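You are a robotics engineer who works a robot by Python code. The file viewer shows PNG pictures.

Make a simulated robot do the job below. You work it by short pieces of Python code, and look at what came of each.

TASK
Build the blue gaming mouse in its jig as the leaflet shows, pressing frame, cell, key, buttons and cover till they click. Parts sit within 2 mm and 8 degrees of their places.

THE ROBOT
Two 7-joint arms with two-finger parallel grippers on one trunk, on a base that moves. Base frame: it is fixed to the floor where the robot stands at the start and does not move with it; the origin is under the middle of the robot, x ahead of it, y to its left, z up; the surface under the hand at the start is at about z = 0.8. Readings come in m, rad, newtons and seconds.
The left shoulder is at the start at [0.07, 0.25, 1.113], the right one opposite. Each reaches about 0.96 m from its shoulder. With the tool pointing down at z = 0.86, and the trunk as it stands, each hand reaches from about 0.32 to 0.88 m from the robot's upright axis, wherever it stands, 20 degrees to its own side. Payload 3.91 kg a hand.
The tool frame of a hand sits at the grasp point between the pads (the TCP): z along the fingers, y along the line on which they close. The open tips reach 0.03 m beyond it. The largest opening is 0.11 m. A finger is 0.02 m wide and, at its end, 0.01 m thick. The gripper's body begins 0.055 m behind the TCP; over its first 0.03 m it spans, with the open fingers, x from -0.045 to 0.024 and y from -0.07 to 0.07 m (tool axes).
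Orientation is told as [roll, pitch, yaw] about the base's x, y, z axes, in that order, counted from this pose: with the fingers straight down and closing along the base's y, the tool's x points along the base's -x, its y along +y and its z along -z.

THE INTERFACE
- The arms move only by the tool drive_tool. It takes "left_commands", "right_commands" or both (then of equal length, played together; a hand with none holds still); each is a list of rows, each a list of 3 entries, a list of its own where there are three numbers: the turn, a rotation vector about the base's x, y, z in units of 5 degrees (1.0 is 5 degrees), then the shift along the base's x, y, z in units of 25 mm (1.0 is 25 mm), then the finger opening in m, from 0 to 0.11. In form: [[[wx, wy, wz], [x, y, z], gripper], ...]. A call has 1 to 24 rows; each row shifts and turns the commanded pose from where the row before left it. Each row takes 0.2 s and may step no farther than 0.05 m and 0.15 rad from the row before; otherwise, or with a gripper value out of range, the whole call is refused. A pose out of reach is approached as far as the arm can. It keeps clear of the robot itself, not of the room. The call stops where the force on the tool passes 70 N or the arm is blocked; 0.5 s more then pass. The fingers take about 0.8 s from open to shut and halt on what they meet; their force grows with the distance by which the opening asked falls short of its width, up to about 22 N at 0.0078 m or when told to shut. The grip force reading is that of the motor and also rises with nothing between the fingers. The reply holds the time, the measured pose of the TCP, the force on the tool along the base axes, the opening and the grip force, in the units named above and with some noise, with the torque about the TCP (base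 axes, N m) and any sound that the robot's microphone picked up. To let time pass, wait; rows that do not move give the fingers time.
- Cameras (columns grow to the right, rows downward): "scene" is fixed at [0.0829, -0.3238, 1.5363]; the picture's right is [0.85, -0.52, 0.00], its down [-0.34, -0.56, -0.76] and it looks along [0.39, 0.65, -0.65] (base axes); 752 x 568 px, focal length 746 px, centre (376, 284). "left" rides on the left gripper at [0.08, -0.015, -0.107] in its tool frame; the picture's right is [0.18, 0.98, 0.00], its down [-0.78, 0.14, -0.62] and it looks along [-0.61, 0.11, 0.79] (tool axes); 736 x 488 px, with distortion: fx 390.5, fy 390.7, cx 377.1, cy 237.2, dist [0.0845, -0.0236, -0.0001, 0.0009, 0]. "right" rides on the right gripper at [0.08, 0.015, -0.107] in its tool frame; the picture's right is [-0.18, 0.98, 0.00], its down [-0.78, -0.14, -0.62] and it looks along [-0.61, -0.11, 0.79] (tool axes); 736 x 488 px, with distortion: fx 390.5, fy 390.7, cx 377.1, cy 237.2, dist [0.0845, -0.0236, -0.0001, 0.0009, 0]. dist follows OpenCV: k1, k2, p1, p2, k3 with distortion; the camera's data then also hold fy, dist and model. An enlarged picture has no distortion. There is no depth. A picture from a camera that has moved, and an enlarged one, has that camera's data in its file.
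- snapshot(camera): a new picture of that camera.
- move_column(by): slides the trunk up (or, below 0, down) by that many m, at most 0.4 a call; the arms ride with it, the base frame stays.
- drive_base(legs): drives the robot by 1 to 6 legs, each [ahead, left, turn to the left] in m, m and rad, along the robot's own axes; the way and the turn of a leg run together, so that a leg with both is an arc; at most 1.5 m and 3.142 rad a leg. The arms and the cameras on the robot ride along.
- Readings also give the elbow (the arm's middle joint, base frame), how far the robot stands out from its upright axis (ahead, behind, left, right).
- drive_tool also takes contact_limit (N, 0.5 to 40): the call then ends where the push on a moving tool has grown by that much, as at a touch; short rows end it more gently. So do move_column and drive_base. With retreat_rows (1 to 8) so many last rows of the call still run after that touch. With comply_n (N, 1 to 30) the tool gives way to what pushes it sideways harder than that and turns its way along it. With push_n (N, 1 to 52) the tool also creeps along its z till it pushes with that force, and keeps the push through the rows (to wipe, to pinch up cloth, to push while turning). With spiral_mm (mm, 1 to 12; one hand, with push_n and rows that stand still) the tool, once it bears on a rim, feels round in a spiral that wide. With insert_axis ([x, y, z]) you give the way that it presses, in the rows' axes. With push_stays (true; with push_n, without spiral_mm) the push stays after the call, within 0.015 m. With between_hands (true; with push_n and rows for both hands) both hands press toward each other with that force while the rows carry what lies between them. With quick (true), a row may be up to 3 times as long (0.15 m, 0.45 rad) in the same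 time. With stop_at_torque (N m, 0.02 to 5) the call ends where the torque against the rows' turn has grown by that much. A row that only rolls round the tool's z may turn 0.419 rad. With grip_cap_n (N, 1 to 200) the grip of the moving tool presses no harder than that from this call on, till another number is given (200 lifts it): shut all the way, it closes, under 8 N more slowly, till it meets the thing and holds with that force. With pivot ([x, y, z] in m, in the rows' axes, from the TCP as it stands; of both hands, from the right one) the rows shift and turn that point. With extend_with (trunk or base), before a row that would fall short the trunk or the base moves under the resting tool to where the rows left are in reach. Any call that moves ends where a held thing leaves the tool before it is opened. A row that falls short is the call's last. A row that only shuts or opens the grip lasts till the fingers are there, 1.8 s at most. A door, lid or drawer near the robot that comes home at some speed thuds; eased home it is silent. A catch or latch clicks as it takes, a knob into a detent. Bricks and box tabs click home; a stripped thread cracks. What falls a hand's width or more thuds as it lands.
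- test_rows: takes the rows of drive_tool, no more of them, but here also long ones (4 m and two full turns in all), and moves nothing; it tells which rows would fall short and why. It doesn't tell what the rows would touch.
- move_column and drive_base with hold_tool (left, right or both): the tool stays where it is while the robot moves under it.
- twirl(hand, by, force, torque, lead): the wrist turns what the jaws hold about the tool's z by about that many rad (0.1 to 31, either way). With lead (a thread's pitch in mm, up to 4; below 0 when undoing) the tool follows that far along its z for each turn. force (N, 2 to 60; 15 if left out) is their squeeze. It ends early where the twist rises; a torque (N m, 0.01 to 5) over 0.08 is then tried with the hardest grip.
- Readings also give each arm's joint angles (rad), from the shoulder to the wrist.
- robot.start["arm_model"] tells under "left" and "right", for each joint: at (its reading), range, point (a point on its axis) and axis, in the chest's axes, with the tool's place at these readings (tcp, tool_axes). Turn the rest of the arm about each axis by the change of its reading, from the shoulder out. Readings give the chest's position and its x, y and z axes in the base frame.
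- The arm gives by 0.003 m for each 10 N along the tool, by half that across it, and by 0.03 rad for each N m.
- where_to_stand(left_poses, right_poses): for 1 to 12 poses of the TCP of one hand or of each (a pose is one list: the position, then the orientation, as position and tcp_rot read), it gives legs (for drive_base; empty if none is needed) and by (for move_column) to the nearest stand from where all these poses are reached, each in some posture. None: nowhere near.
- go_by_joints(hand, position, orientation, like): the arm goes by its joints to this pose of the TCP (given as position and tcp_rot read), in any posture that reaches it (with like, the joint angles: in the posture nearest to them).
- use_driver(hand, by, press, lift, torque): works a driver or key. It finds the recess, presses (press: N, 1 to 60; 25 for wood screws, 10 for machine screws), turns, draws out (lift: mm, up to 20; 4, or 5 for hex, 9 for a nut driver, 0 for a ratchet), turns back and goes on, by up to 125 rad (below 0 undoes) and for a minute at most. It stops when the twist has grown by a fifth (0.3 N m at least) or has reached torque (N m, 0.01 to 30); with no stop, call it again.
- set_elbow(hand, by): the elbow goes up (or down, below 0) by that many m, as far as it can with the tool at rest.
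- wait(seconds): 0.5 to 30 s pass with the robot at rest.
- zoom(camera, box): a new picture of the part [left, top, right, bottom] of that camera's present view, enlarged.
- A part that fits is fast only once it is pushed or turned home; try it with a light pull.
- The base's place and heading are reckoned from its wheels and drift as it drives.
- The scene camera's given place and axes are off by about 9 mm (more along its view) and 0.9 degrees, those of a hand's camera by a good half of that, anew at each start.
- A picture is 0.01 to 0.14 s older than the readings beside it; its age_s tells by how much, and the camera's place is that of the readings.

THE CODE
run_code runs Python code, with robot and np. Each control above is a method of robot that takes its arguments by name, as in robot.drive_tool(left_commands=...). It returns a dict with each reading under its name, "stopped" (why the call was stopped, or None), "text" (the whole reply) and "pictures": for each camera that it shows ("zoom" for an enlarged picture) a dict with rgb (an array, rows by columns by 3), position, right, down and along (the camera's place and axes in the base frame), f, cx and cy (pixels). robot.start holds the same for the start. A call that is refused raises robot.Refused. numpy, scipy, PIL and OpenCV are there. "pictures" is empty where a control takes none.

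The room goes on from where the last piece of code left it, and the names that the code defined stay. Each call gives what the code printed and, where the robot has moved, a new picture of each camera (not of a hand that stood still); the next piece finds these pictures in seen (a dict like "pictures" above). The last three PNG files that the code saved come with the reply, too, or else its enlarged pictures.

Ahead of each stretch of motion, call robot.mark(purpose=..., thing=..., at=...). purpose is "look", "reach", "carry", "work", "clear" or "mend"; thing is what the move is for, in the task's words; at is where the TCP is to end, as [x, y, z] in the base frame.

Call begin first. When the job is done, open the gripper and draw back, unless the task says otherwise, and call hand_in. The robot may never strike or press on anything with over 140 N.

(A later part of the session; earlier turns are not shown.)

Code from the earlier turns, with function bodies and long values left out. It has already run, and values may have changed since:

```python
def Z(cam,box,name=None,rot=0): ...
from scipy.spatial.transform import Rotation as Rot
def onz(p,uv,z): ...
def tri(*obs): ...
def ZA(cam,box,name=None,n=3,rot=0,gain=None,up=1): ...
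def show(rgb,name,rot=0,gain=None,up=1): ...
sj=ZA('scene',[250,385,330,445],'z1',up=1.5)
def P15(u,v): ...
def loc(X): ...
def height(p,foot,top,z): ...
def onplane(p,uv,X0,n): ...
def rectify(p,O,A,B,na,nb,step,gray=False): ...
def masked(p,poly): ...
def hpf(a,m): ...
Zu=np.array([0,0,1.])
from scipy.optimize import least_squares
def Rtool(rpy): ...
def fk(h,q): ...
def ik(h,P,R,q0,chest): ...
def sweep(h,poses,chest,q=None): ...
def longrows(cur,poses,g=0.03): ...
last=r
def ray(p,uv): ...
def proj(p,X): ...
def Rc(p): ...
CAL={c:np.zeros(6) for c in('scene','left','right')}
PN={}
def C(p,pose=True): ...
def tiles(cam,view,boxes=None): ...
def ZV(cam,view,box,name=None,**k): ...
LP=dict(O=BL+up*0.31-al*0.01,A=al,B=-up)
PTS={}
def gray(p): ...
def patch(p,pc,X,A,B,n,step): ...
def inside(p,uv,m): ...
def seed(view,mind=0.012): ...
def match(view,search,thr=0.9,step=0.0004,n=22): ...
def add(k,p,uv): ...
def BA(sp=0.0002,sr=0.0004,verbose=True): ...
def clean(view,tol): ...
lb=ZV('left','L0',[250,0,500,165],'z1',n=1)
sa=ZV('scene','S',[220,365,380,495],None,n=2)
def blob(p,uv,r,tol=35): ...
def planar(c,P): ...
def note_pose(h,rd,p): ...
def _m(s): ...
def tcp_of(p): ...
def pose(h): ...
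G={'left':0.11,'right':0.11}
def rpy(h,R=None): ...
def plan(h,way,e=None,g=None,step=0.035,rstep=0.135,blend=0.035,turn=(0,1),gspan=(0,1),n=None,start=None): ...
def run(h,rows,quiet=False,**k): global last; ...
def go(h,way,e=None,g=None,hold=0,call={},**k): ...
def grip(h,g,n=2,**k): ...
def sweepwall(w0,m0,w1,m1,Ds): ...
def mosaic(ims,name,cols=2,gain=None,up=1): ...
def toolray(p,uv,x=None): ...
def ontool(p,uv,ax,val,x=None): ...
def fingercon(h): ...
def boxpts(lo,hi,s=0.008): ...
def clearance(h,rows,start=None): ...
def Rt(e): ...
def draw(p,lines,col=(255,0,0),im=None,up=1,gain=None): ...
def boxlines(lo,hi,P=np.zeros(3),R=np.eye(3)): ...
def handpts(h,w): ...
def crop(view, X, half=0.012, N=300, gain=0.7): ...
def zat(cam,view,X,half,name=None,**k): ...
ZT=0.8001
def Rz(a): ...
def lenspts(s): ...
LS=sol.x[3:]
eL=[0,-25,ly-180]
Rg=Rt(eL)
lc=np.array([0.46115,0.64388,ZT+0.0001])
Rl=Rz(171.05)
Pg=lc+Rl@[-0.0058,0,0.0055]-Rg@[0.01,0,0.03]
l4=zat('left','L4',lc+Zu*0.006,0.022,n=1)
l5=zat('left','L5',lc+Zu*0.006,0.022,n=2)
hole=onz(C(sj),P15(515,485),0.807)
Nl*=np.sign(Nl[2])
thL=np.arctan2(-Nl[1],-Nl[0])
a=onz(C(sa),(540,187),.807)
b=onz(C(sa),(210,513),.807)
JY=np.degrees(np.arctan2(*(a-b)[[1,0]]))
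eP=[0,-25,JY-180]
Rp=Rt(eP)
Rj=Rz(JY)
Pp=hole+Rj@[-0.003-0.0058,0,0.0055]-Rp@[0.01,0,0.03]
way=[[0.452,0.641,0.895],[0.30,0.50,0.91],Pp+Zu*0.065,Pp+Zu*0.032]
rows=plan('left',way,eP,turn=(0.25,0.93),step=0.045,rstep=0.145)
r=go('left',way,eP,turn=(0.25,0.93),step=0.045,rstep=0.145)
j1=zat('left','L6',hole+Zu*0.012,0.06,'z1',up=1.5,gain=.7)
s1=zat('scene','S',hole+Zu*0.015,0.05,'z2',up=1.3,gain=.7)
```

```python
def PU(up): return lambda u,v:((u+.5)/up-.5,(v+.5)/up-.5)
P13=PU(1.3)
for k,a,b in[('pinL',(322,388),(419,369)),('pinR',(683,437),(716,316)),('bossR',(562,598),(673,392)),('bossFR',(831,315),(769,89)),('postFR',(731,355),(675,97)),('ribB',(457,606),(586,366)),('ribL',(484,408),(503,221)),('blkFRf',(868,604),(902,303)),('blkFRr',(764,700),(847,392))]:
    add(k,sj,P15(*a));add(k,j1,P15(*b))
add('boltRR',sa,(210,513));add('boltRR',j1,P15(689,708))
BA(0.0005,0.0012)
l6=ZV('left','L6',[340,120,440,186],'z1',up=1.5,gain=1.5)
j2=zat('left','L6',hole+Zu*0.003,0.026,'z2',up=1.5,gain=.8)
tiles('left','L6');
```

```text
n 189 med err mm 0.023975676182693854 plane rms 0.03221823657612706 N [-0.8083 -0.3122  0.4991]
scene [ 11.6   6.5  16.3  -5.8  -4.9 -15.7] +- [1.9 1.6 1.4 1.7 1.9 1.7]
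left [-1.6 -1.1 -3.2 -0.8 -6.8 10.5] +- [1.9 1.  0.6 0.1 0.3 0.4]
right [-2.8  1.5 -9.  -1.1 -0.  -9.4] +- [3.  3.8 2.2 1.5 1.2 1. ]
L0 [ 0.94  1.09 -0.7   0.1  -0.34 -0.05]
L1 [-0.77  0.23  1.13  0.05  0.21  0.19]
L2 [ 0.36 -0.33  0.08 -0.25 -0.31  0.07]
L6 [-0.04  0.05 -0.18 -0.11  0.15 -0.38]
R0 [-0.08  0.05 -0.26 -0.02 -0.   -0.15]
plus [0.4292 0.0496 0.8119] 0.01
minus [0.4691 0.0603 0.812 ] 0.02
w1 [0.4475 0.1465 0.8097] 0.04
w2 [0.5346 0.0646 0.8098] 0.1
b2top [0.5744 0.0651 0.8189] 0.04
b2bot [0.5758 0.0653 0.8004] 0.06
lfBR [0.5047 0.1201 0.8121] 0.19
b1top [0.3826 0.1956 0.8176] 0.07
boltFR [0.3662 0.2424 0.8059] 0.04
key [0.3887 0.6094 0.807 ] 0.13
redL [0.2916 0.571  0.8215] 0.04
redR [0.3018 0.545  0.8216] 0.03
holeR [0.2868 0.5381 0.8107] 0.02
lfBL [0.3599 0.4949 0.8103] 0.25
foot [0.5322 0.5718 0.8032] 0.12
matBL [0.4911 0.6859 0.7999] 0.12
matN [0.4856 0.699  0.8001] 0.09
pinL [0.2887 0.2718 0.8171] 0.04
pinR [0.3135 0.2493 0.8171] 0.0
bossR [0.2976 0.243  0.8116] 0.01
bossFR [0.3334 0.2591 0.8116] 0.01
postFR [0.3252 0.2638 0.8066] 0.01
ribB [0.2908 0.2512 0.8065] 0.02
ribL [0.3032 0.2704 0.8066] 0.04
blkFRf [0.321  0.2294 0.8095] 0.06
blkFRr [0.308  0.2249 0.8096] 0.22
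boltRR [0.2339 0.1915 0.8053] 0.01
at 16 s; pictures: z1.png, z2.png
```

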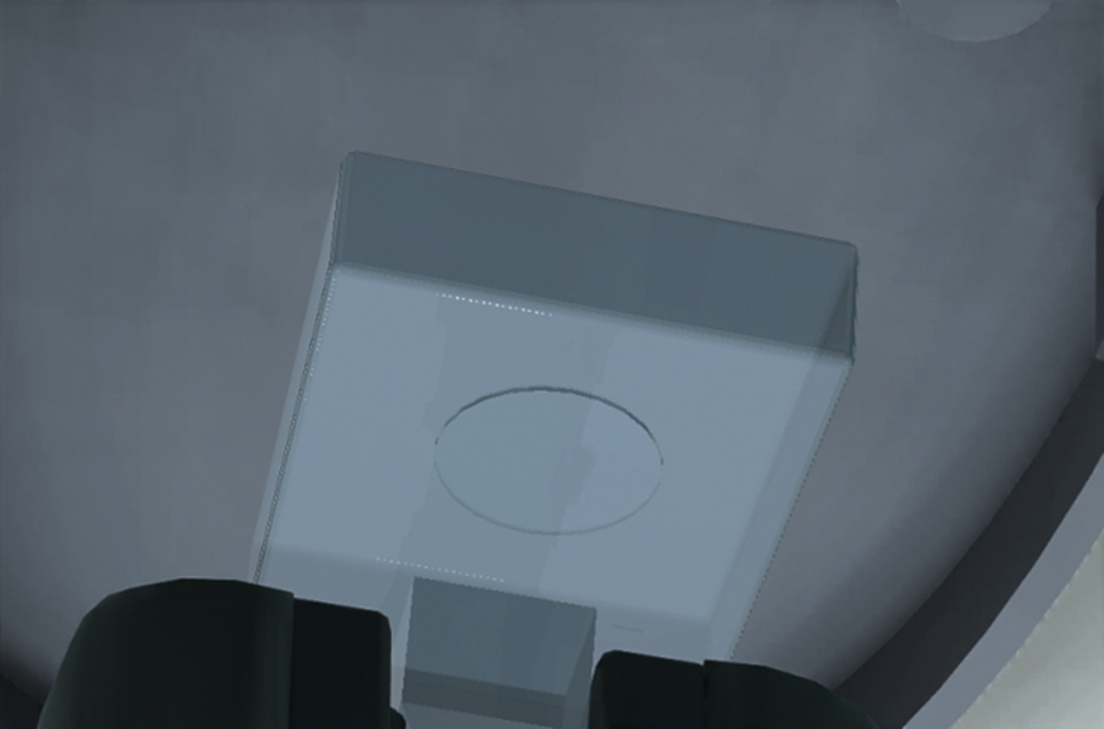

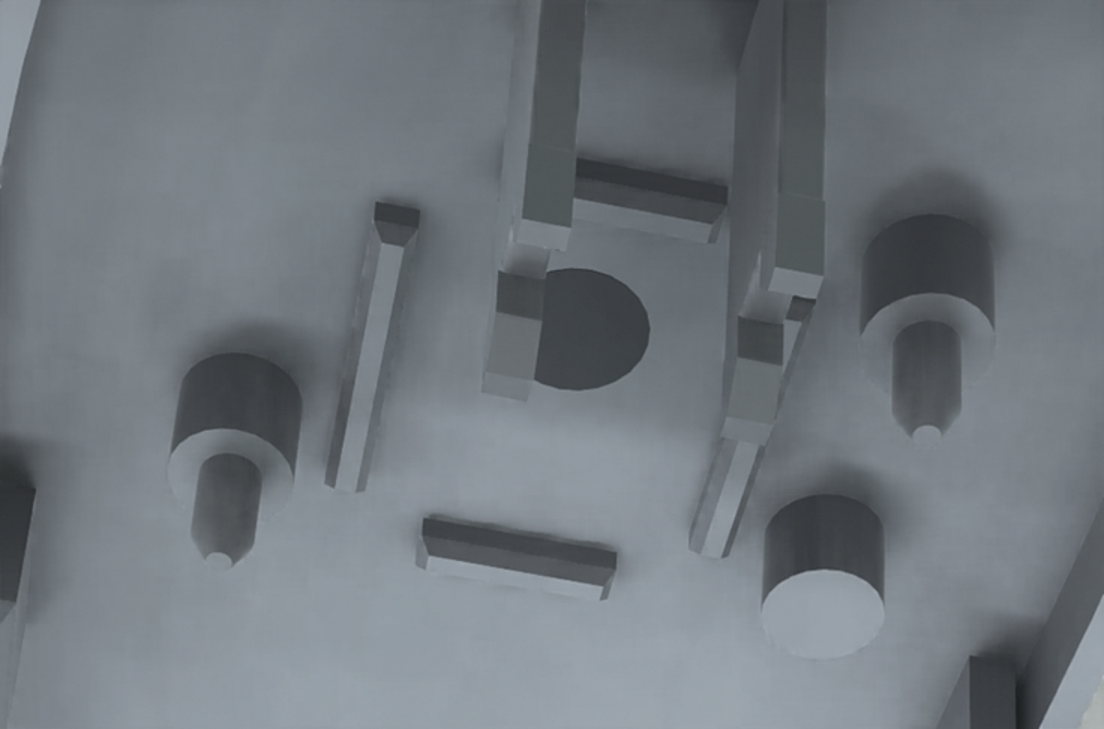

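```python
for k,b in[('pinL',(219,561)),('pinR',(926,435)),('bossR',(823,614)),('ribB',(617,552)),('ribL',(419,209))]: add(k,j2,P15(*b))
add('hole',sj,P15(515,485));add('hole',j2,P15(577,329))
BA(0.0005,0.0012,verbose=False)
ZF=np.mean([PTS[k][2] for k in('postFR','ribB','ribL','hole')]);JO=PTS['hole'].copy();JO[2]=ZF
JY=21.12;Rj=Rz(JY);print(JO,np.degrees(np.arctan2(*(PTS['boltFR']-PTS['boltRR'])[[1,0]])))
J=lambda X:(np.array(X)-JO)@Rj*1000
W=lambda x:JO+np.array(x,float)@Rj.T/1000
for k in('hole','pinL','pinR','bossR','bossFR','postFR','ribB','ribL','boltFR','boltRR','blkFRf'): print(k,np.round(J(PTS[k]),2))
cj=C(j2)
for n,uv in dict(ribB_L=(423,518),ribL_out=(375,202),ribF_out=(726,185),ribF_out2=(579,159)).items(): print(n,J(onz(cj,P15(*uv),ZF)))
for n,uv in dict(postL_out=(560,73),postL_in=(577,76),postR_in=(657,94)).items(): print(n,J(onz(C(j1),P15(*uv),ZF)))
print('rib h',J(height(cj,P15(397,205),P15(392,245),ZF)))
def fitpose(obs,P0,R0_,sig=(.1,.1,.1,.02,.02,.02),show=True):
    # obs: (picture, uv, model point in mm)
    rs=[(ray(C(p),uv),np.array(m,float)*1e-3) for p,uv,m in obs]
    def f(x):
        R=Rot.from_rotvec(x[:3]).as_matrix()@R0_
        return np.concatenate([np.cross(P0+x[3:]+R@m-o,dd)/1e-4 for (o,dd),m in rs]+[x/np.array(sig)])
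    s=least_squares(f,np.zeros(6),x_scale=[1e-2]*3+[1e-3]*3);R=Rot.from_rotvec(s.x[:3]).as_matrix()@R0_;P=P0+s.x[3:]
    if show: print('fit J',np.round(J(P),2),'rpy',np.round(Rot.from_matrix(Rj.T@R).as_euler('xyz',degrees=True),2),'res',np.round(np.linalg.norm(s.fun[:-6].reshape(-1,3),axis=1)/10,2))
    return P,R
LM=lenspts(LS)*1000
obs=[(l6,P15(346,150),LM[0]),(l6,P15(858,244),LM[1]),(l6,P15(332,260),LM[4]),(l6,P15(854,360),LM[5]),(l6,P15(413,576),LM[8]),(l6,P15(596,609),LM[9]),(s1,P13(571,226),LM[5]),(s1,P13(573,258),LM[1]),(s1,P13(440,375),LM[2])]
Pl,Rl=fitpose(obs,W([-3,0,32]),Rj)
```

```text
[0.3016 0.2607 0.8067] 21.0657360632633
hole [0.   0.   0.02]
pinL [-8.02 15.03 10.58]
pinR [  7.04 -14.98  10.53]
bossR [-10.02 -15.07   5.  ]
bossFR [ 29.15 -12.98   5.  ]
postFR [23.13 -5.65  0.04]
ribB [-13.42  -5.03  -0.08]
ribL [5.03 8.4  0.02]
boltFR [ 53.71 -40.31  -0.7 ]
boltRR [-88.   -40.17  -1.31]
blkFRf [  6.84 -36.2    2.87]
ribB_L [-13.3953   5.0485   0.    ]
ribL_out [ 4.9438 10.4086  0.    ]
ribF_out [ 9.41  -4.904  0.   ]
ribF_out2 [9.2694 1.8206 0.    ]
postL_out [23.1329  5.8301  0.    ]
postL_in [23.1835  4.1584  0.    ]
postR_in [23.0286 -3.8654  0.    ]
rib h [5.0086 9.421  2.6273]
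fit J [-3.94  0.75 32.78] rpy [-0.7   1.67 -0.37] res [0.16 0.09 0.12 0.06 0.1  0.03 0.13 0.05 0.09]
at 16 s; pictures: none, as the robot has not moved
```

```python
def rel(h,Pp,Rp,way,Rt_=None,g=None,hold=0,call={},**k):
    # move the held part from pose (Pp,Rp) through part positions way, ending turned to Rt_
    P,R=pose(h);dR=np.eye(3) if Rt_ is None else Rt_@Rp.T
    return go(h,[np.array(w)+dR@(P-Pp) for w in way],rpy(h,dR@R),g,hold,call,**k)
Rwant=Rj@Rot.from_euler('xyz',[-0.3,0.6,0],degrees=True).as_matrix()
r=rel('left',Pl,Rl,[W([-3,0,4.5])],Rwant)
l7=zat('left','L7',W([-3,0,5]),0.028,'z1',up=1.5,gain=.8)
s2=zat('scene','S',W([-3,0,5]),0.035,'z2',up=1.3,gain=.7)
```

```text
left [0.2977 0.2594 0.8477] [  -0.14  -24.28 -158.41] F [-0.7, 0.3, 0.0] T [0.02, -0.02, 0.02] w 0.0054 gf 7.6 stop None {"left joints allow a turn about the tool's z of": [1.047, -5.236]}
at 17 s; pictures: scene, left, z1.png, z2.png
```

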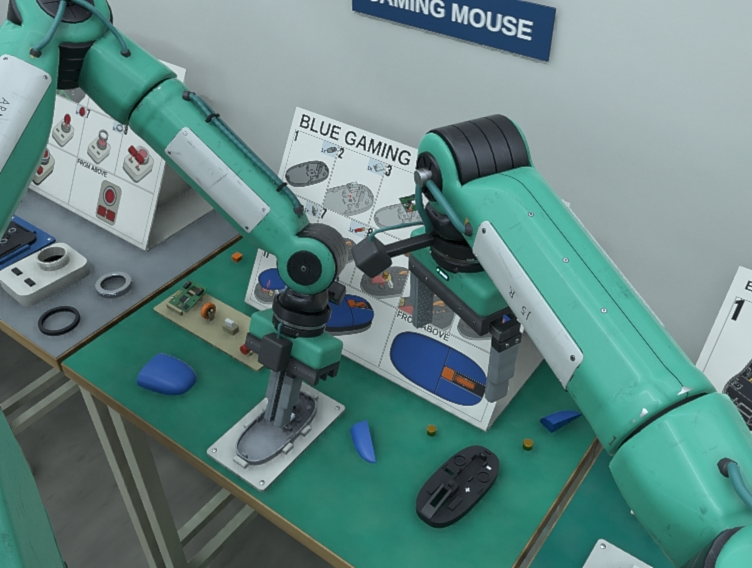

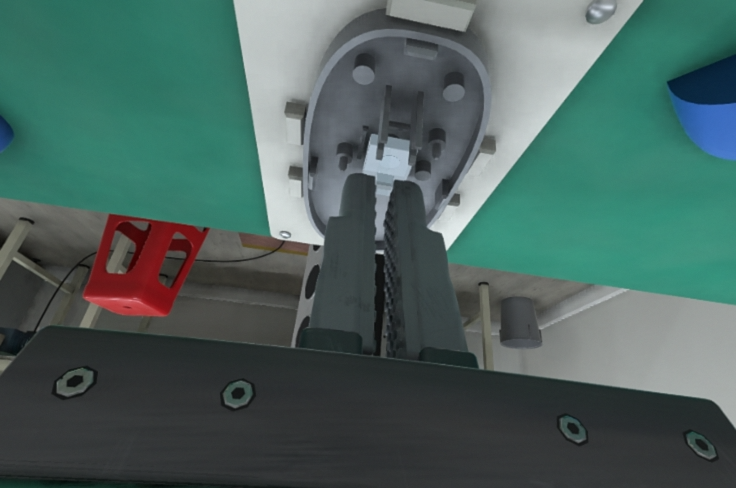

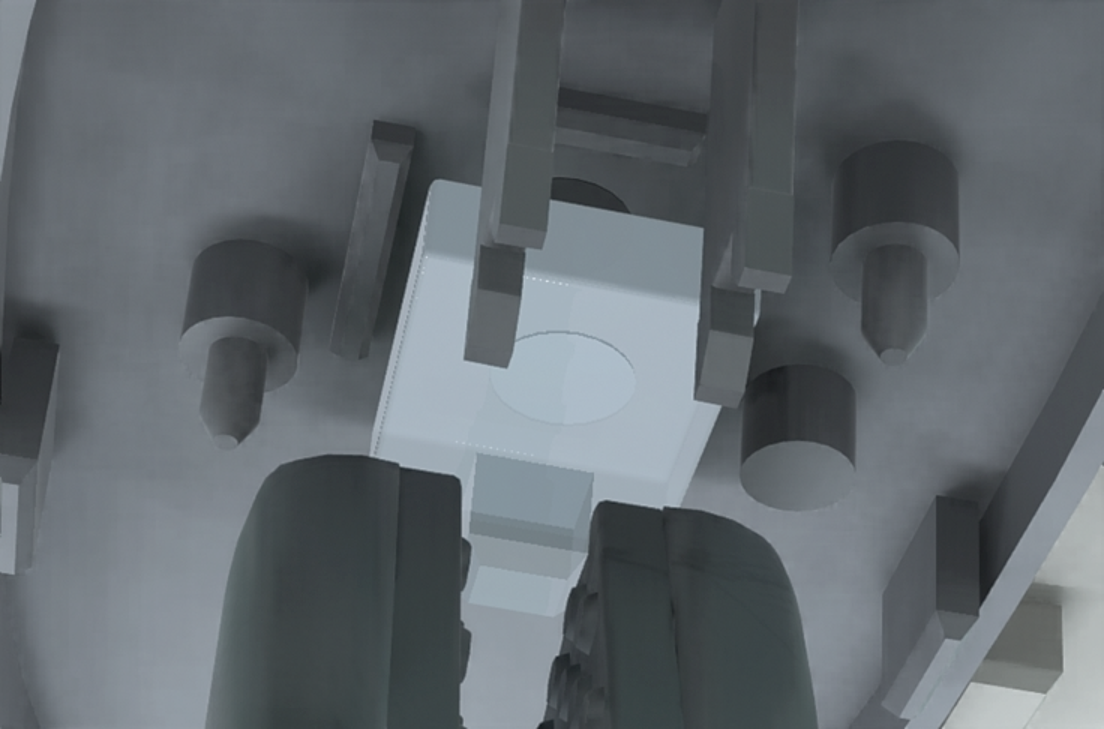

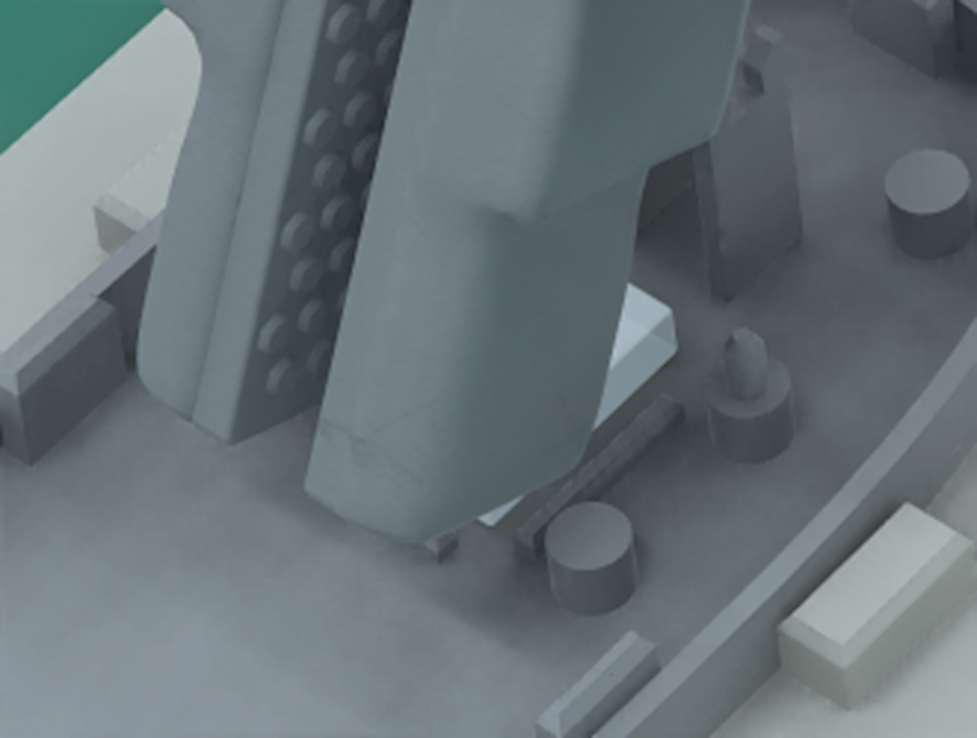

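```python
def locate(obs,sp=0.0006,sr=0.0013):
    # obs: (picture, uv, world point or name); all of one view
    v=obs[0][0]['view'];pri=np.array([sr]*3+[sp]*3)
    def f(x):
        PN[v]=x;e=[]
        for p,uv,X in obs:
            o,dd=ray(C(p),uv);e.append(np.cross((PTS[X] if isinstance(X,str) else X)-o,dd)/7e-5)
        return np.concatenate(e+[x/pri])
    s=least_squares(f,np.zeros(6),x_scale=pri);PN[v]=s.x;print(v,np.round(s.x*1000,2),'res',np.round(np.linalg.norm(s.fun[:-6].reshape(-1,3),axis=1)*.07,2))
def transfer(P,R,p_old,p_new,show=True):
    a,b=C(p_old),C(p_new);dR=Rc(b)@Rc(a).T;P2,R2=b['position']+dR@(P-a['position']),dR@R
    if show: print('carried J',np.round(J(P2),2),'rpy',np.round(Rot.from_matrix(Rj.T@R2).as_euler('xyz',degrees=True),2))
    return P2,R2
locate([(l7,P15(225,442),'pinL'),(l7,P15(893,357),'pinR'),(l7,P15(798,476),'bossR'),(l7,P15(414,127),'ribL')])
P2,R2=transfer(Pl,Rl,l6,l7)
obs=[(l7,P15(433,178),LM[0]),(l7,P15(423,251),LM[4]),(l7,P15(477,453),LM[8]),(l7,P15(594,474),LM[9]),(s2,P13(671,308),LM[5]),(s2,P13(678,352),LM[1]),(s2,P13(490,527),LM[2])]
P3,R3=fitpose(obs,P2,R2,(.01,.01,.01,.001,.001,.001))
```

```text
L7 [-0.61  0.44 -0.32  0.49  0.83  0.77] res [0.04 0.02 0.02 0.04]
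carried J [-3.33 -0.67  4.43] rpy [-0.48  0.97  0.05]
fit J [-3.3  -0.63  4.5 ] rpy [-0.61  0.7   0.2 ] res [0.07 0.07 0.02 0.05 0.06 0.09 0.08]
at 17 s; pictures: none, as the robot has not moved
```

```python
def jrows(h,steps,g=None):
    g=G[h] if g is None else g
    return [[[0,0,(s[3] if len(s)>3 else 0)/5],[float(v) for v in Rj@np.array(s[:3],float)/25],g] for s in steps]
r=run('left',jrows('left',[(0.3,0.65,-0.9),(0,0,-1.2),(0,0,-1.2),(0,0,-1.1)]),contact_limit=3)
l8=zat('left','L8',W([-3,0,5]),0.028,'z1',up=1.5,gain=.8)
s3=zat('scene','S',W([-3,0,5]),0.035,'z2',up=1.3,gain=.7)
```

```text
left [0.297  0.2611 0.8444] [  -0.29  -24.27 -158.24] F [-0.1, 0.2, -0.8] T [-0.01, 0.0, 0.0] w 0.0054 gf 6.8 stop None {"left joints allow a turn about the tool's z of": [1.047, -5.236]}
at 18 s; pictures: scene, left, z1.png, z2.png
```

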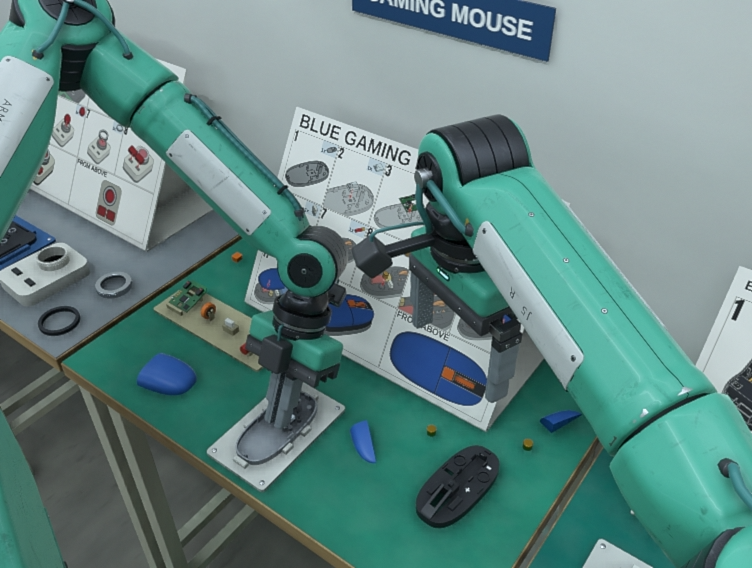

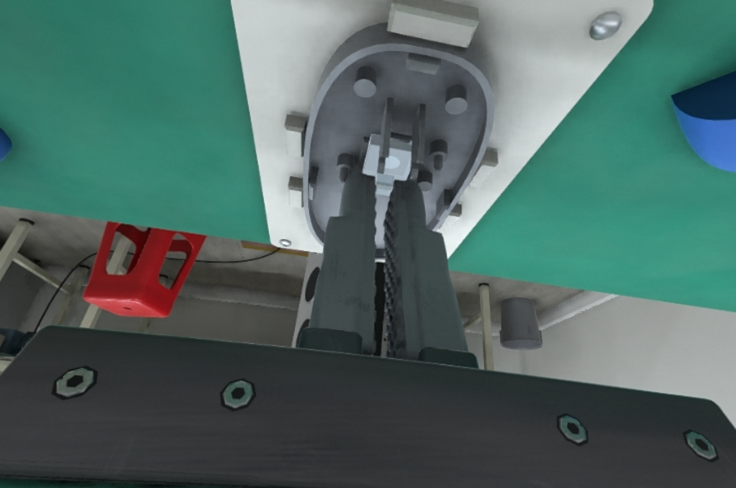

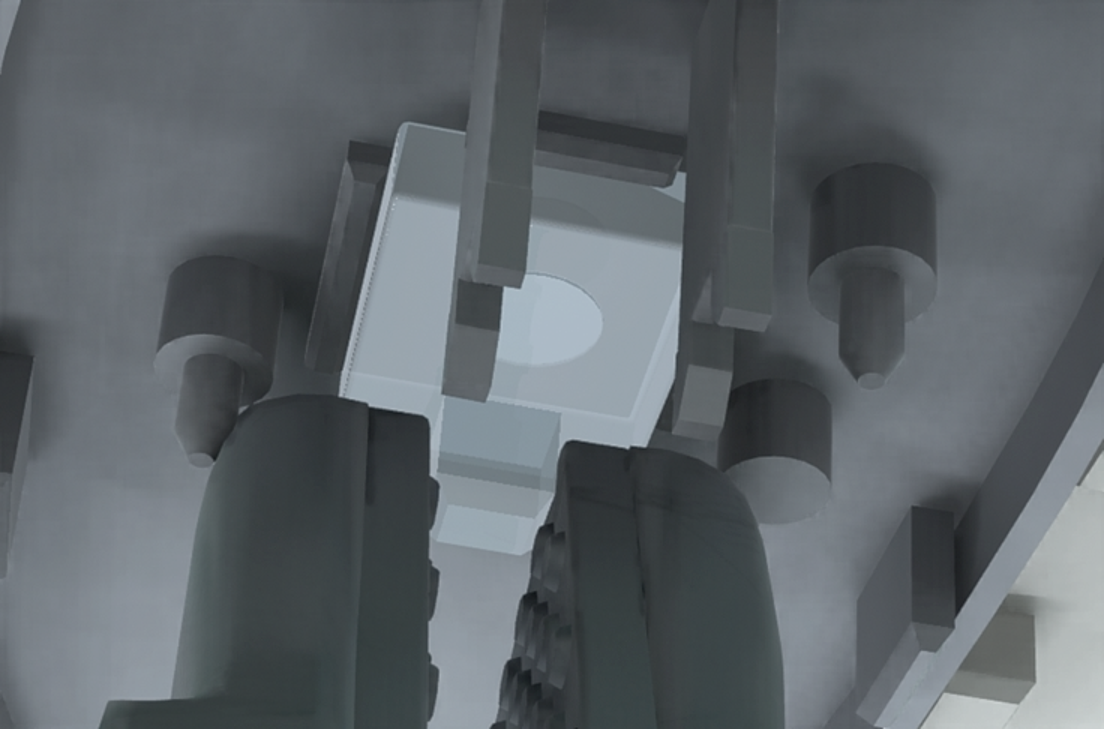

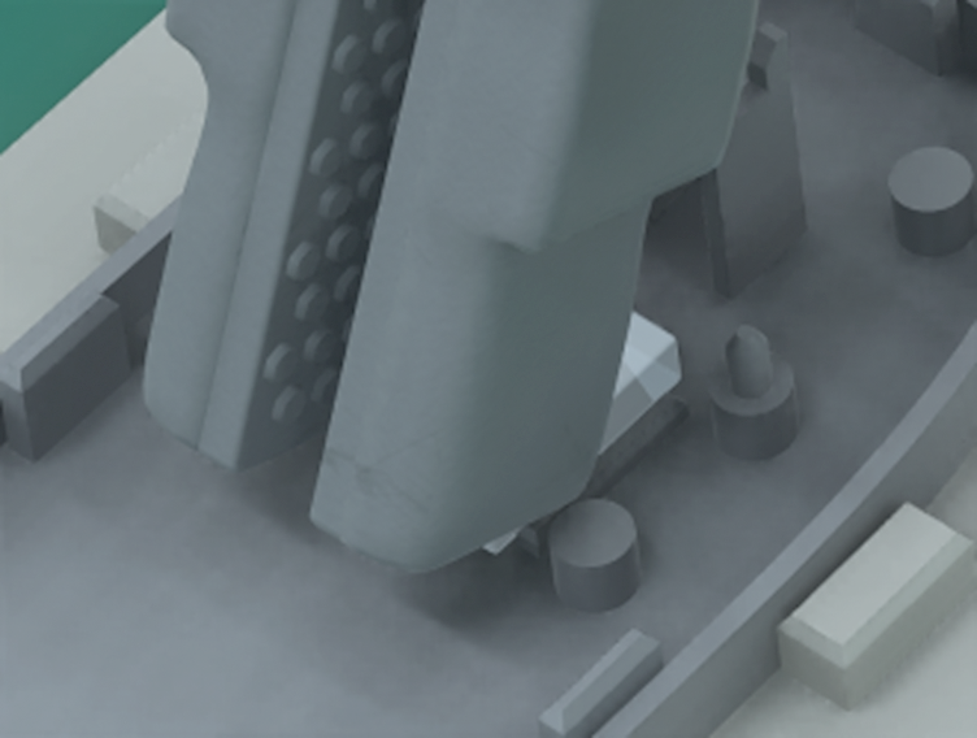

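```python
locate([(l8,P15(201,460),'pinL'),(l8,P15(871,381),'pinR'),(l8,P15(775,490),'bossR'),(l8,P15(349,141),W([4.95,10.4,0]))])
P4,R4=transfer(P3,R3,l7,l8)
sbd=zat('scene','S',[0.287,0.553,0.815],0.045,'z1',up=1.5,gain=.7)
swh=zat('scene','S',[0.30,0.478,0.815],0.05,'z2',up=1.5,gain=.7)
```

```text
L8 [-0.11  0.8   0.49  1.63 -0.01  0.97] res [0.04 0.   0.05 0.05]
carried J [-2.8   0.24  0.16] rpy [-0.52  0.65  0.3 ]
at 18 s; pictures: z1.png, z2.png
```

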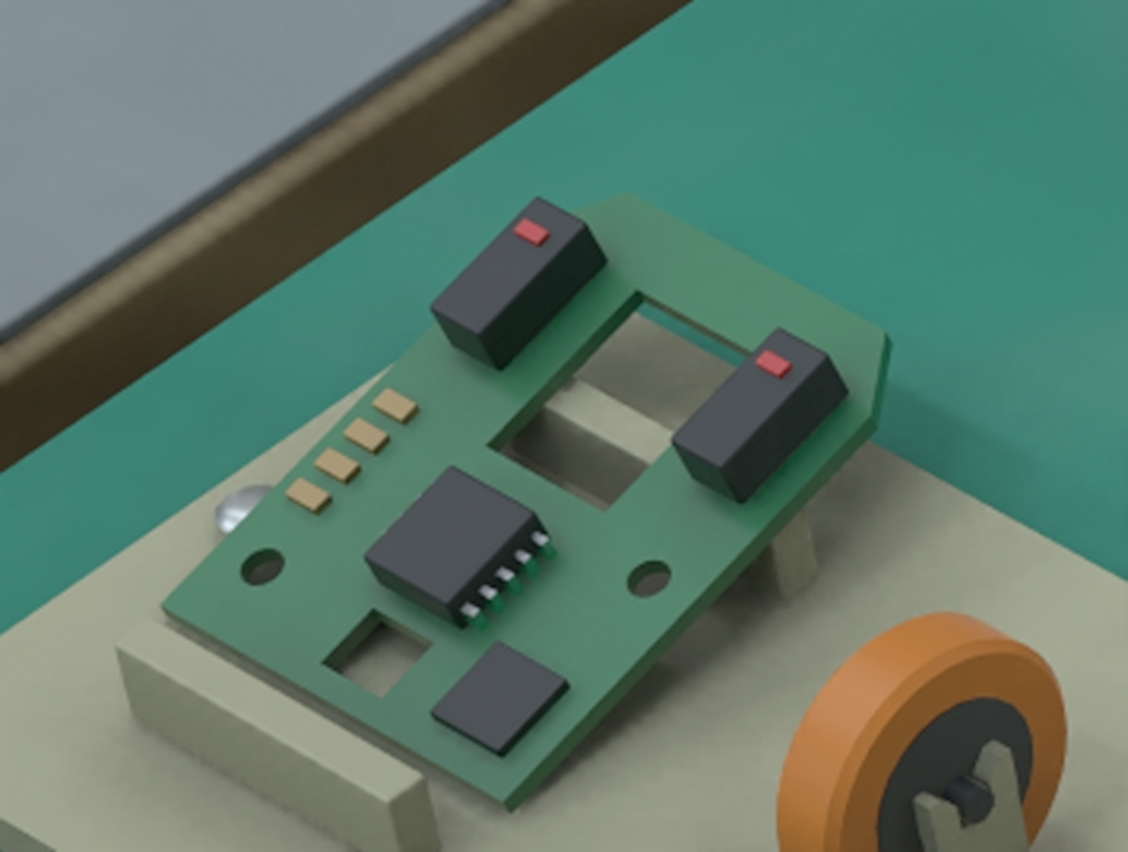

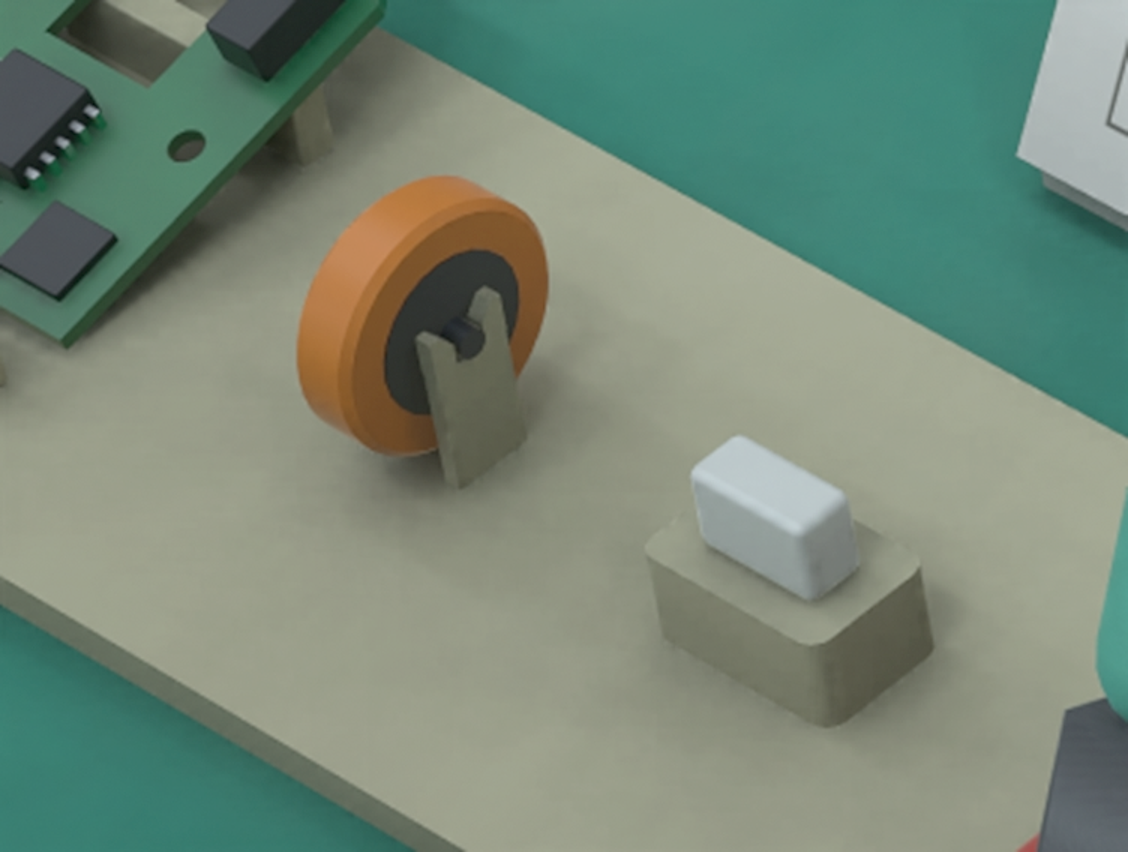

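```python
cb=crop('L0',[0.293,0.556,0.814],0.03,N=800);show(cb['rgb'],'z1',gain=.8)
```

```text
at 18 s; pictures: z1.png
```

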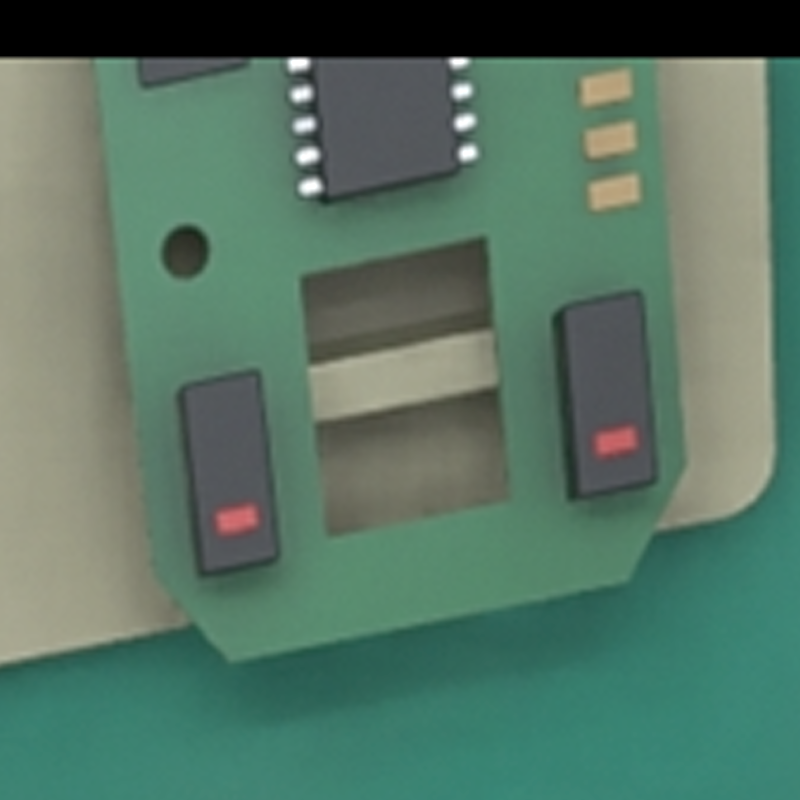

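```python
BP={}
for k,a,b in[('holeR',(649,579),(185,252)),('winRL',(487,444),(489,236)),('winFL',(638,290),(511,499)),('FR',(888,334),(230,662)),('FL',(628,193),(628,580)),('sideR',(872,414),(157,581)),('pad1',(395,404),(614,192)),('pad2',(366,434),(610,140)),('pad3',(337,464),(606,89)),('redL',(532,231),(615,441)),('redR',(773,363),(237,519))]:
    X,e=tri((C(sbd),P15(*a)),(C(cb),b));BP[k]=X;print(k,X,np.round(J(X),1),e)
Y=np.array([BP[k]-(Zu*0.0004 if 'pad' in k else 0) for k in BP if 'red' not in k]);m=Y.mean(0);Nb=np.linalg.svd(Y-m)[2][2];Nb*=np.sign(Nb[2]);print(Nb@Rj,np.degrees(np.arccos(Nb[2])))
for k,a in dict(holeL=(263,566),RL=(163,606),RR=(510,799),pwRL=(322,662),pwFL=(374,608),pwFR=(432,643),winRR=(608,510)).items():
    BP[k]=onplane(C(sbd),P15(*a),m,Nb)
bx=BP['sideR']-BP['RR'];bx-=Nb*(bx@Nb);bx/=np.linalg.norm(bx);Rb=np.c_[bx,np.cross(Nb,bx),Nb];Pb=(BP['holeL']+BP['holeR'])/2+Rb@[0.0005,0,0]
print(Pb,Rot.from_matrix(Rb).as_euler('xyz',degrees=True))
for k in BP: print(k,np.round((BP[k]-Pb)@Rb*1000,1),round(BP[k][2],4))
print('rest top',[np.round(J(onz(C(sbd),P15(*a),0.811))-J(Pb),1) for a in[(117,647),(390,799),(422,768)]],height(C(sbd),P15(781,600),P15(770,540),0.803),J(onz(C(sbd),P15(781,600),0.803))-J(Pb))
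# shell rim near the board
for uv in[(312,200),(300,300),(330,200),(862,110),(880,110),(838,250),(856,250),(808,340)]: print(uv,np.round(J(onz(C(j1),P15(*uv),ZF+0.0055)),1))
print('rim h',J(height(C(sj),P15(680,150),P15(676,107),ZF)))
print('wheel',np.round(J(tri((C(swh),P15(470,341)),(C(lb),(401,46)))[0])-J(Pb),1))
```

```text
holeR [0.2868 0.538  0.8109] [ 86.2 264.    4.2] [0.04, 0.04]
winRL [0.2817 0.5597 0.8116] [ 89.2 286.1   5. ] [0.05, 0.05]
winFL [0.2977 0.5658 0.8162] [106.3 286.    9.5] [0.06, 0.06]
FR [0.3122 0.5479 0.8177] [113.4 264.1  11.1] [0.0, 0.0]
FL [0.3011 0.5759 0.8178] [113.2 294.2  11.1] [0.03, 0.03]
sideR [0.3079 0.5411 0.8162] [106.9 259.3   9.5] [0.1, 0.1]
pad1 [0.2772 0.5678 0.8122] [ 87.9 295.3   5.5] [0.0, 0.0]
pad2 [0.2741 0.5666 0.8113] [ 84.6 295.3   4.6] [0.0, 0.0]
pad3 [0.2711 0.5655 0.8103] [ 81.4 295.3   3.7] [0.04, 0.04]
redL [0.2917 0.571  0.8215] [102.6 293.   14.8] [0.02, 0.02]
redR [0.3018 0.545  0.8215] [102.7 265.1  14.8] [0.0, 0.0]
[-0.2421 -0.0073  0.9702] 14.019088369107104
[0.275  0.5493 0.8093] [  0.1045 -14.0187  22.409 ]
holeR [  6.8 -14.9  -0. ] 0.8109
winRL [10.4  7.1 -0.2] 0.8116
winFL [28.1  6.6  0.1] 0.8162
FR [ 34.8 -15.5   0. ] 0.8177
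FL [35.3 14.7 -0.1] 0.8178
sideR [ 28.1 -20.1   0.1] 0.8162
pad1 [ 9.5 16.3  0.6] 0.8122
pad2 [ 6.1 16.4  0.5] 0.8113
pad3 [ 2.7 16.5  0.3] 0.8103
redL [25.9 13.7  6.1] 0.8215
redR [ 25.4 -14.2   6.2] 0.8215
holeL [-7.8 14.9  0. ] 0.8075
RL [-14.8  19.6   0. ] 0.8058
RR [-15.  -20.1   0. ] 0.8057
pwRL [-12.5   3.6   0. ] 0.8063
pwFL [-6.4  3.5  0. ] 0.8078
pwFR [-6.7 -3.3  0. ] 0.8077
winRR [10.3 -7.   0. ] 0.8118
rest top [array([-23.7,  13. ,   1.7]), array([-23.1, -18. ,   1.7]), array([-19.2, -17.3,   1.7])] [0.2972 0.5391 0.8093] [ 16.8354 -17.4319  -6.2906]
(312, 200) [ 7.7 28.4  5.5]
(300, 300) [-5.9 29.2  5.5]
(330, 200) [ 8.1 26.6  5.5]
(862, 110) [ 29.3 -21.9   5.5]
(880, 110) [ 29.7 -23.5   5.5]
(838, 250) [ 13.9 -25.8   5.5]
(856, 250) [ 14.4 -27.6   5.5]
(808, 340) [  1.7 -27.2   5.5]
rim h [39.186  14.5691  5.9611]
wheel [ -2.5 -62.7   9.7]
at 18 s; pictures: none, as the robot has not moved
```

```python
robot.mark(purpose='clear',thing='lens',at=list(pose('left')[0]+Zu*0.012))
r=run('left',jrows('left',[(0,-0.45,0)])+jrows('left',[(0,0,0),(-0.3,0,2),(-0.7,0,4),(0,0,8)],0.0087))
Rgb=Rb@Rt(-180);eB=rpy('left',Rgb);print(eB)
Pgb=Pb+Rb@[0.010,0,-0.0024+0.03]
robot.mark(purpose='reach',thing='board',at=list(Pgb))
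P=pose('left')[0];way=[P+Zu*0.035,Pgb+Rb[:,2]*0.052,Pgb+Rb[:,2]*0.018]
cle=clearance('left',plan('left',way+[Pgb],eB,0.052,turn=(0.1,.8),gspan=(.1,.6)));print(cle)
assert cle[0]>8
r=go('left',way,eB,0.052,turn=(0.1,.85),gspan=(.1,.6))
print(r['left_joint angles'])
b1=zat('left','L9',Pb+Rb@[0.01,0,0],0.045,'z1',up=1.5,gain=.8)
s4=zat('scene','S',W([-3,0,5]),0.035,'z2',gain=.7)
```

```text
left [0.2982 0.2589 0.8566] [  -0.06  -24.32 -158.25] F [0.3, 0.1, -0.6] T [0.04, 0.01, -0.02] w 0.008 gf 0.0 stop None {"left joints allow a turn about the tool's z of": [1.047, -5.236]}
[  -0.1045   14.0187 -157.591 ]
[ 46.6 166.2   8.9]
left [0.2727 0.5472 0.8563] [  -0.25   13.94 -157.43] F [-0.9, -1.1, 0.0] T [-0.01, -0.02, 0.06] w 0.0521 gf 0.0 stop None {"left joints allow a turn about the tool's z of": [0.873, -5.236]}
[0.223, 1.937, -0.714, 2.157, 1.393, -0.833, -2.204]
at 22 s; pictures: scene, left, z1.png, z2.png
```

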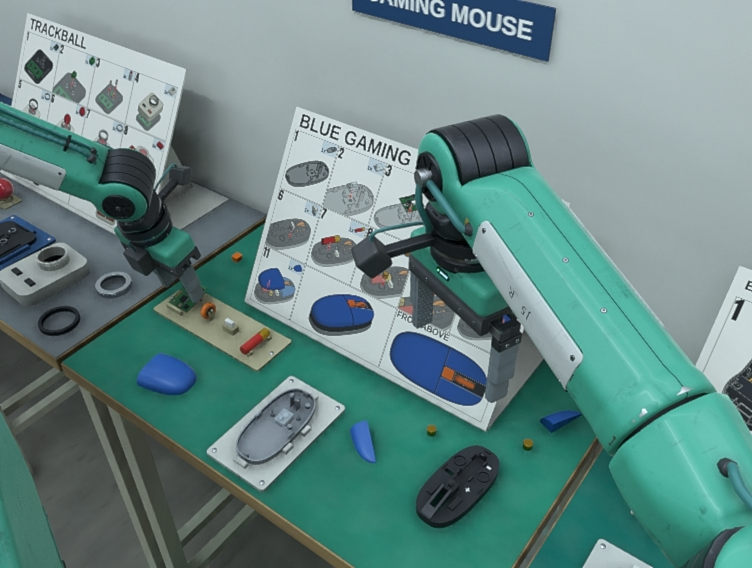

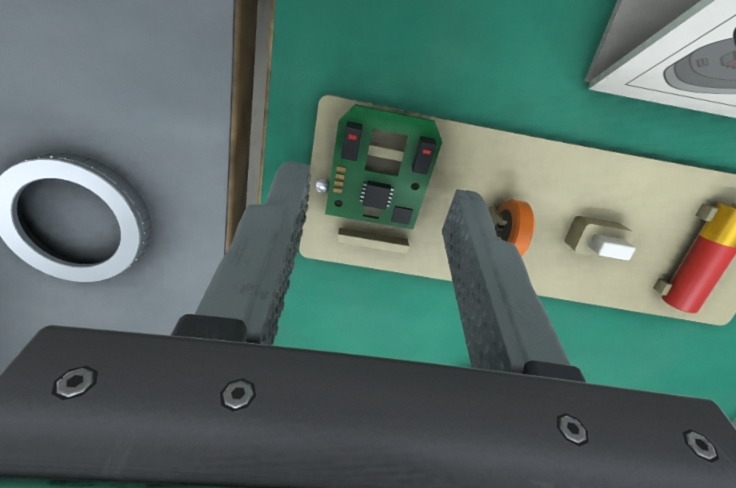

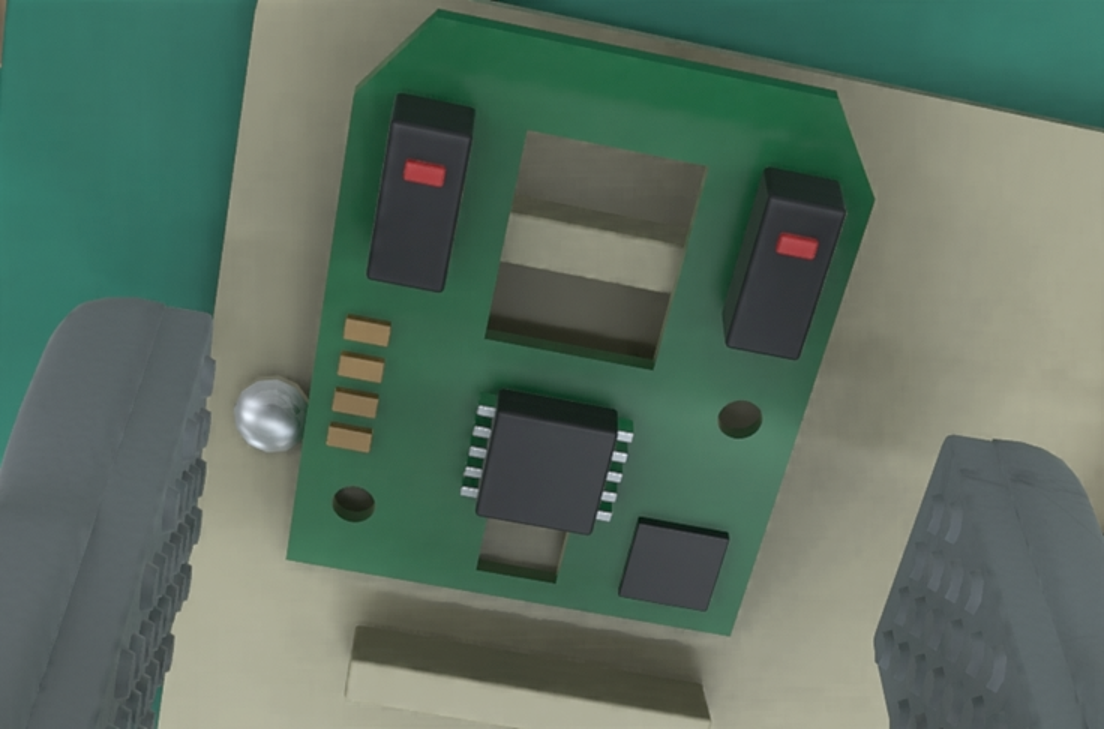

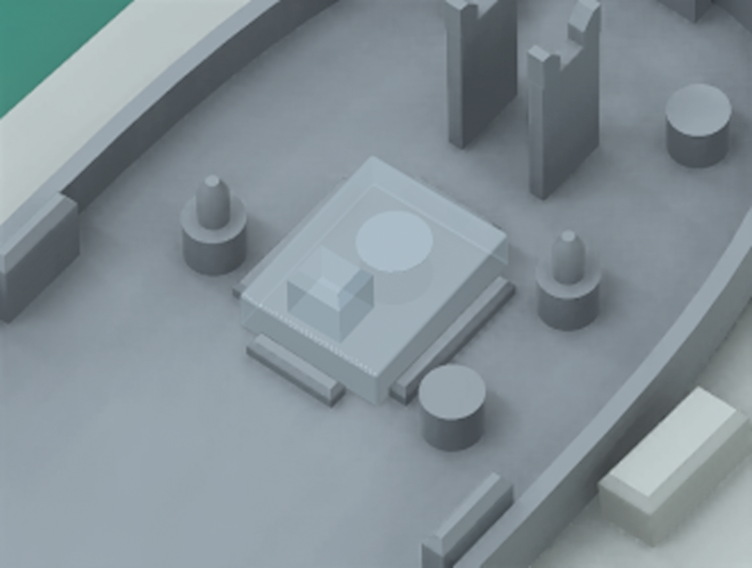

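```python
for k,a,b,c_ in[('holeR',(649,579),(185,252),(740,419)),('winRL',(487,444),(489,236),(484,339)),('winFL',(638,290),(511,499),(527,131)),('redL',(532,231),(615,441),(424,175)),('redR',(773,363),(237,519),(797,248)),('holeL',(263,566),None,(353,504)),('RL',(163,606),None,(286,559)),('RR',(510,799),None,(732,636)),('pwRL',(322,662),None,(476,571)),('winRR',(608,510),None,(654,369))]:
    add(k,sbd,P15(*a));add(k,b1,P15(*c_))
    if b: add(k,cb,b)
tiles('left','L9');match('L9',10)
BA(0.0006,0.0013,verbose=False);print({k:np.round(v*1000,1) for k,v in CAL.items()},PN['L9']*1000)
def rejig():
    global ZF,JO
    ZF=np.mean([PTS[k][2] for k in('postFR','ribB','ribL','hole')]);JO=PTS['hole'].copy();JO[2]=ZF;print('JO',JO)
rejig()
BM=dict(holeR=(7,-15,0),holeL=(-8,15,0),RL=(-15,20,0),RR=(-15,-20,0),winRL=(10,7,0),winRR=(10,-7,0),winFL=(28,7,0))
A=np.array([BM[k] for k in BM])*1e-3;B=np.array([PTS[k] for k in BM]);Rb=Rot.align_vectors(B-B.mean(0),A-A.mean(0))[0].as_matrix();Pb=B.mean(0)-Rb@A.mean(0)
print(Pb,Rot.from_matrix(Rb).as_euler('xyz',degrees=True))
for k in list(BM)+['redL','redR','pwRL']: BM[k]=(PTS[k]-Pb)@Rb*1000;print(k,np.round(BM[k],2))
def tpose(p):
    q=dict(p);x=PN.get(p['view'],np.zeros(6));R=Rc(p);Rn=R@Rot.from_rotvec(x[:3]).as_matrix();q['position']=np.array(p['position'])+R@x[3:];q['right'],q['down'],q['along']=Rn.T
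    return tcp_of(q)
print(tpose(b1)[0],last['left_position'])
print('bolt',(onz(C(b1),P15(272,414),0.8045)-Pb)@Rb*1000)
print('thick',(onplane(C(b1),P15(485,330),Pb+Rb@[.01,0,0],Rb[:,0])-Pb)@Rb*1000)
wl9=ZV('left','L9',[480,180,660,299],None,n=2);cl9=ZV('left','L9',[556,195,736,320],None,n=2)
```

```text
L9 1 [-0.3242 -1.8067]
{'scene': array([ 10.7,   5.8,  17.1,  -5. ,  -5.9, -14.5]), 'left': array([-0.6, -1.6, -3. , -0.7, -6.6, 10.8]), 'right': array([-1.8,  1.6, -9. , -0.8,  0.3, -9. ])} [ 0.0938 -0.3523  0.4633 -0.7151  0.408   0.3276]
JO [0.3018 0.2608 0.807 ]
[0.2755 0.5493 0.8095] [ -0.3368 -14.8548  21.5488]
holeR [  6.85 -14.96  -0.13]
holeL [-8.   15.12  0.05]
RL [-14.98  20.02  -0.1 ]
RR [-14.85 -20.09   0.04]
winRL [10.07  7.    0.14]
winRR [10.12 -6.98  0.06]
winFL [27.8   6.9  -0.06]
redL [25.6  13.9   6.03]
redR [ 25.49 -14.04   5.92]
pwRL [-12.62   3.6    0.14]
[0.2719 0.5476 0.8561] [0.2725, 0.5477, 0.8575]
bolt [-3.1982 23.1212 -4.1579]
thick [10.      6.9418 -1.3746]
at 22 s; pictures: 354_zoom.png, 355_zoom.png, 356_zoom.png
```

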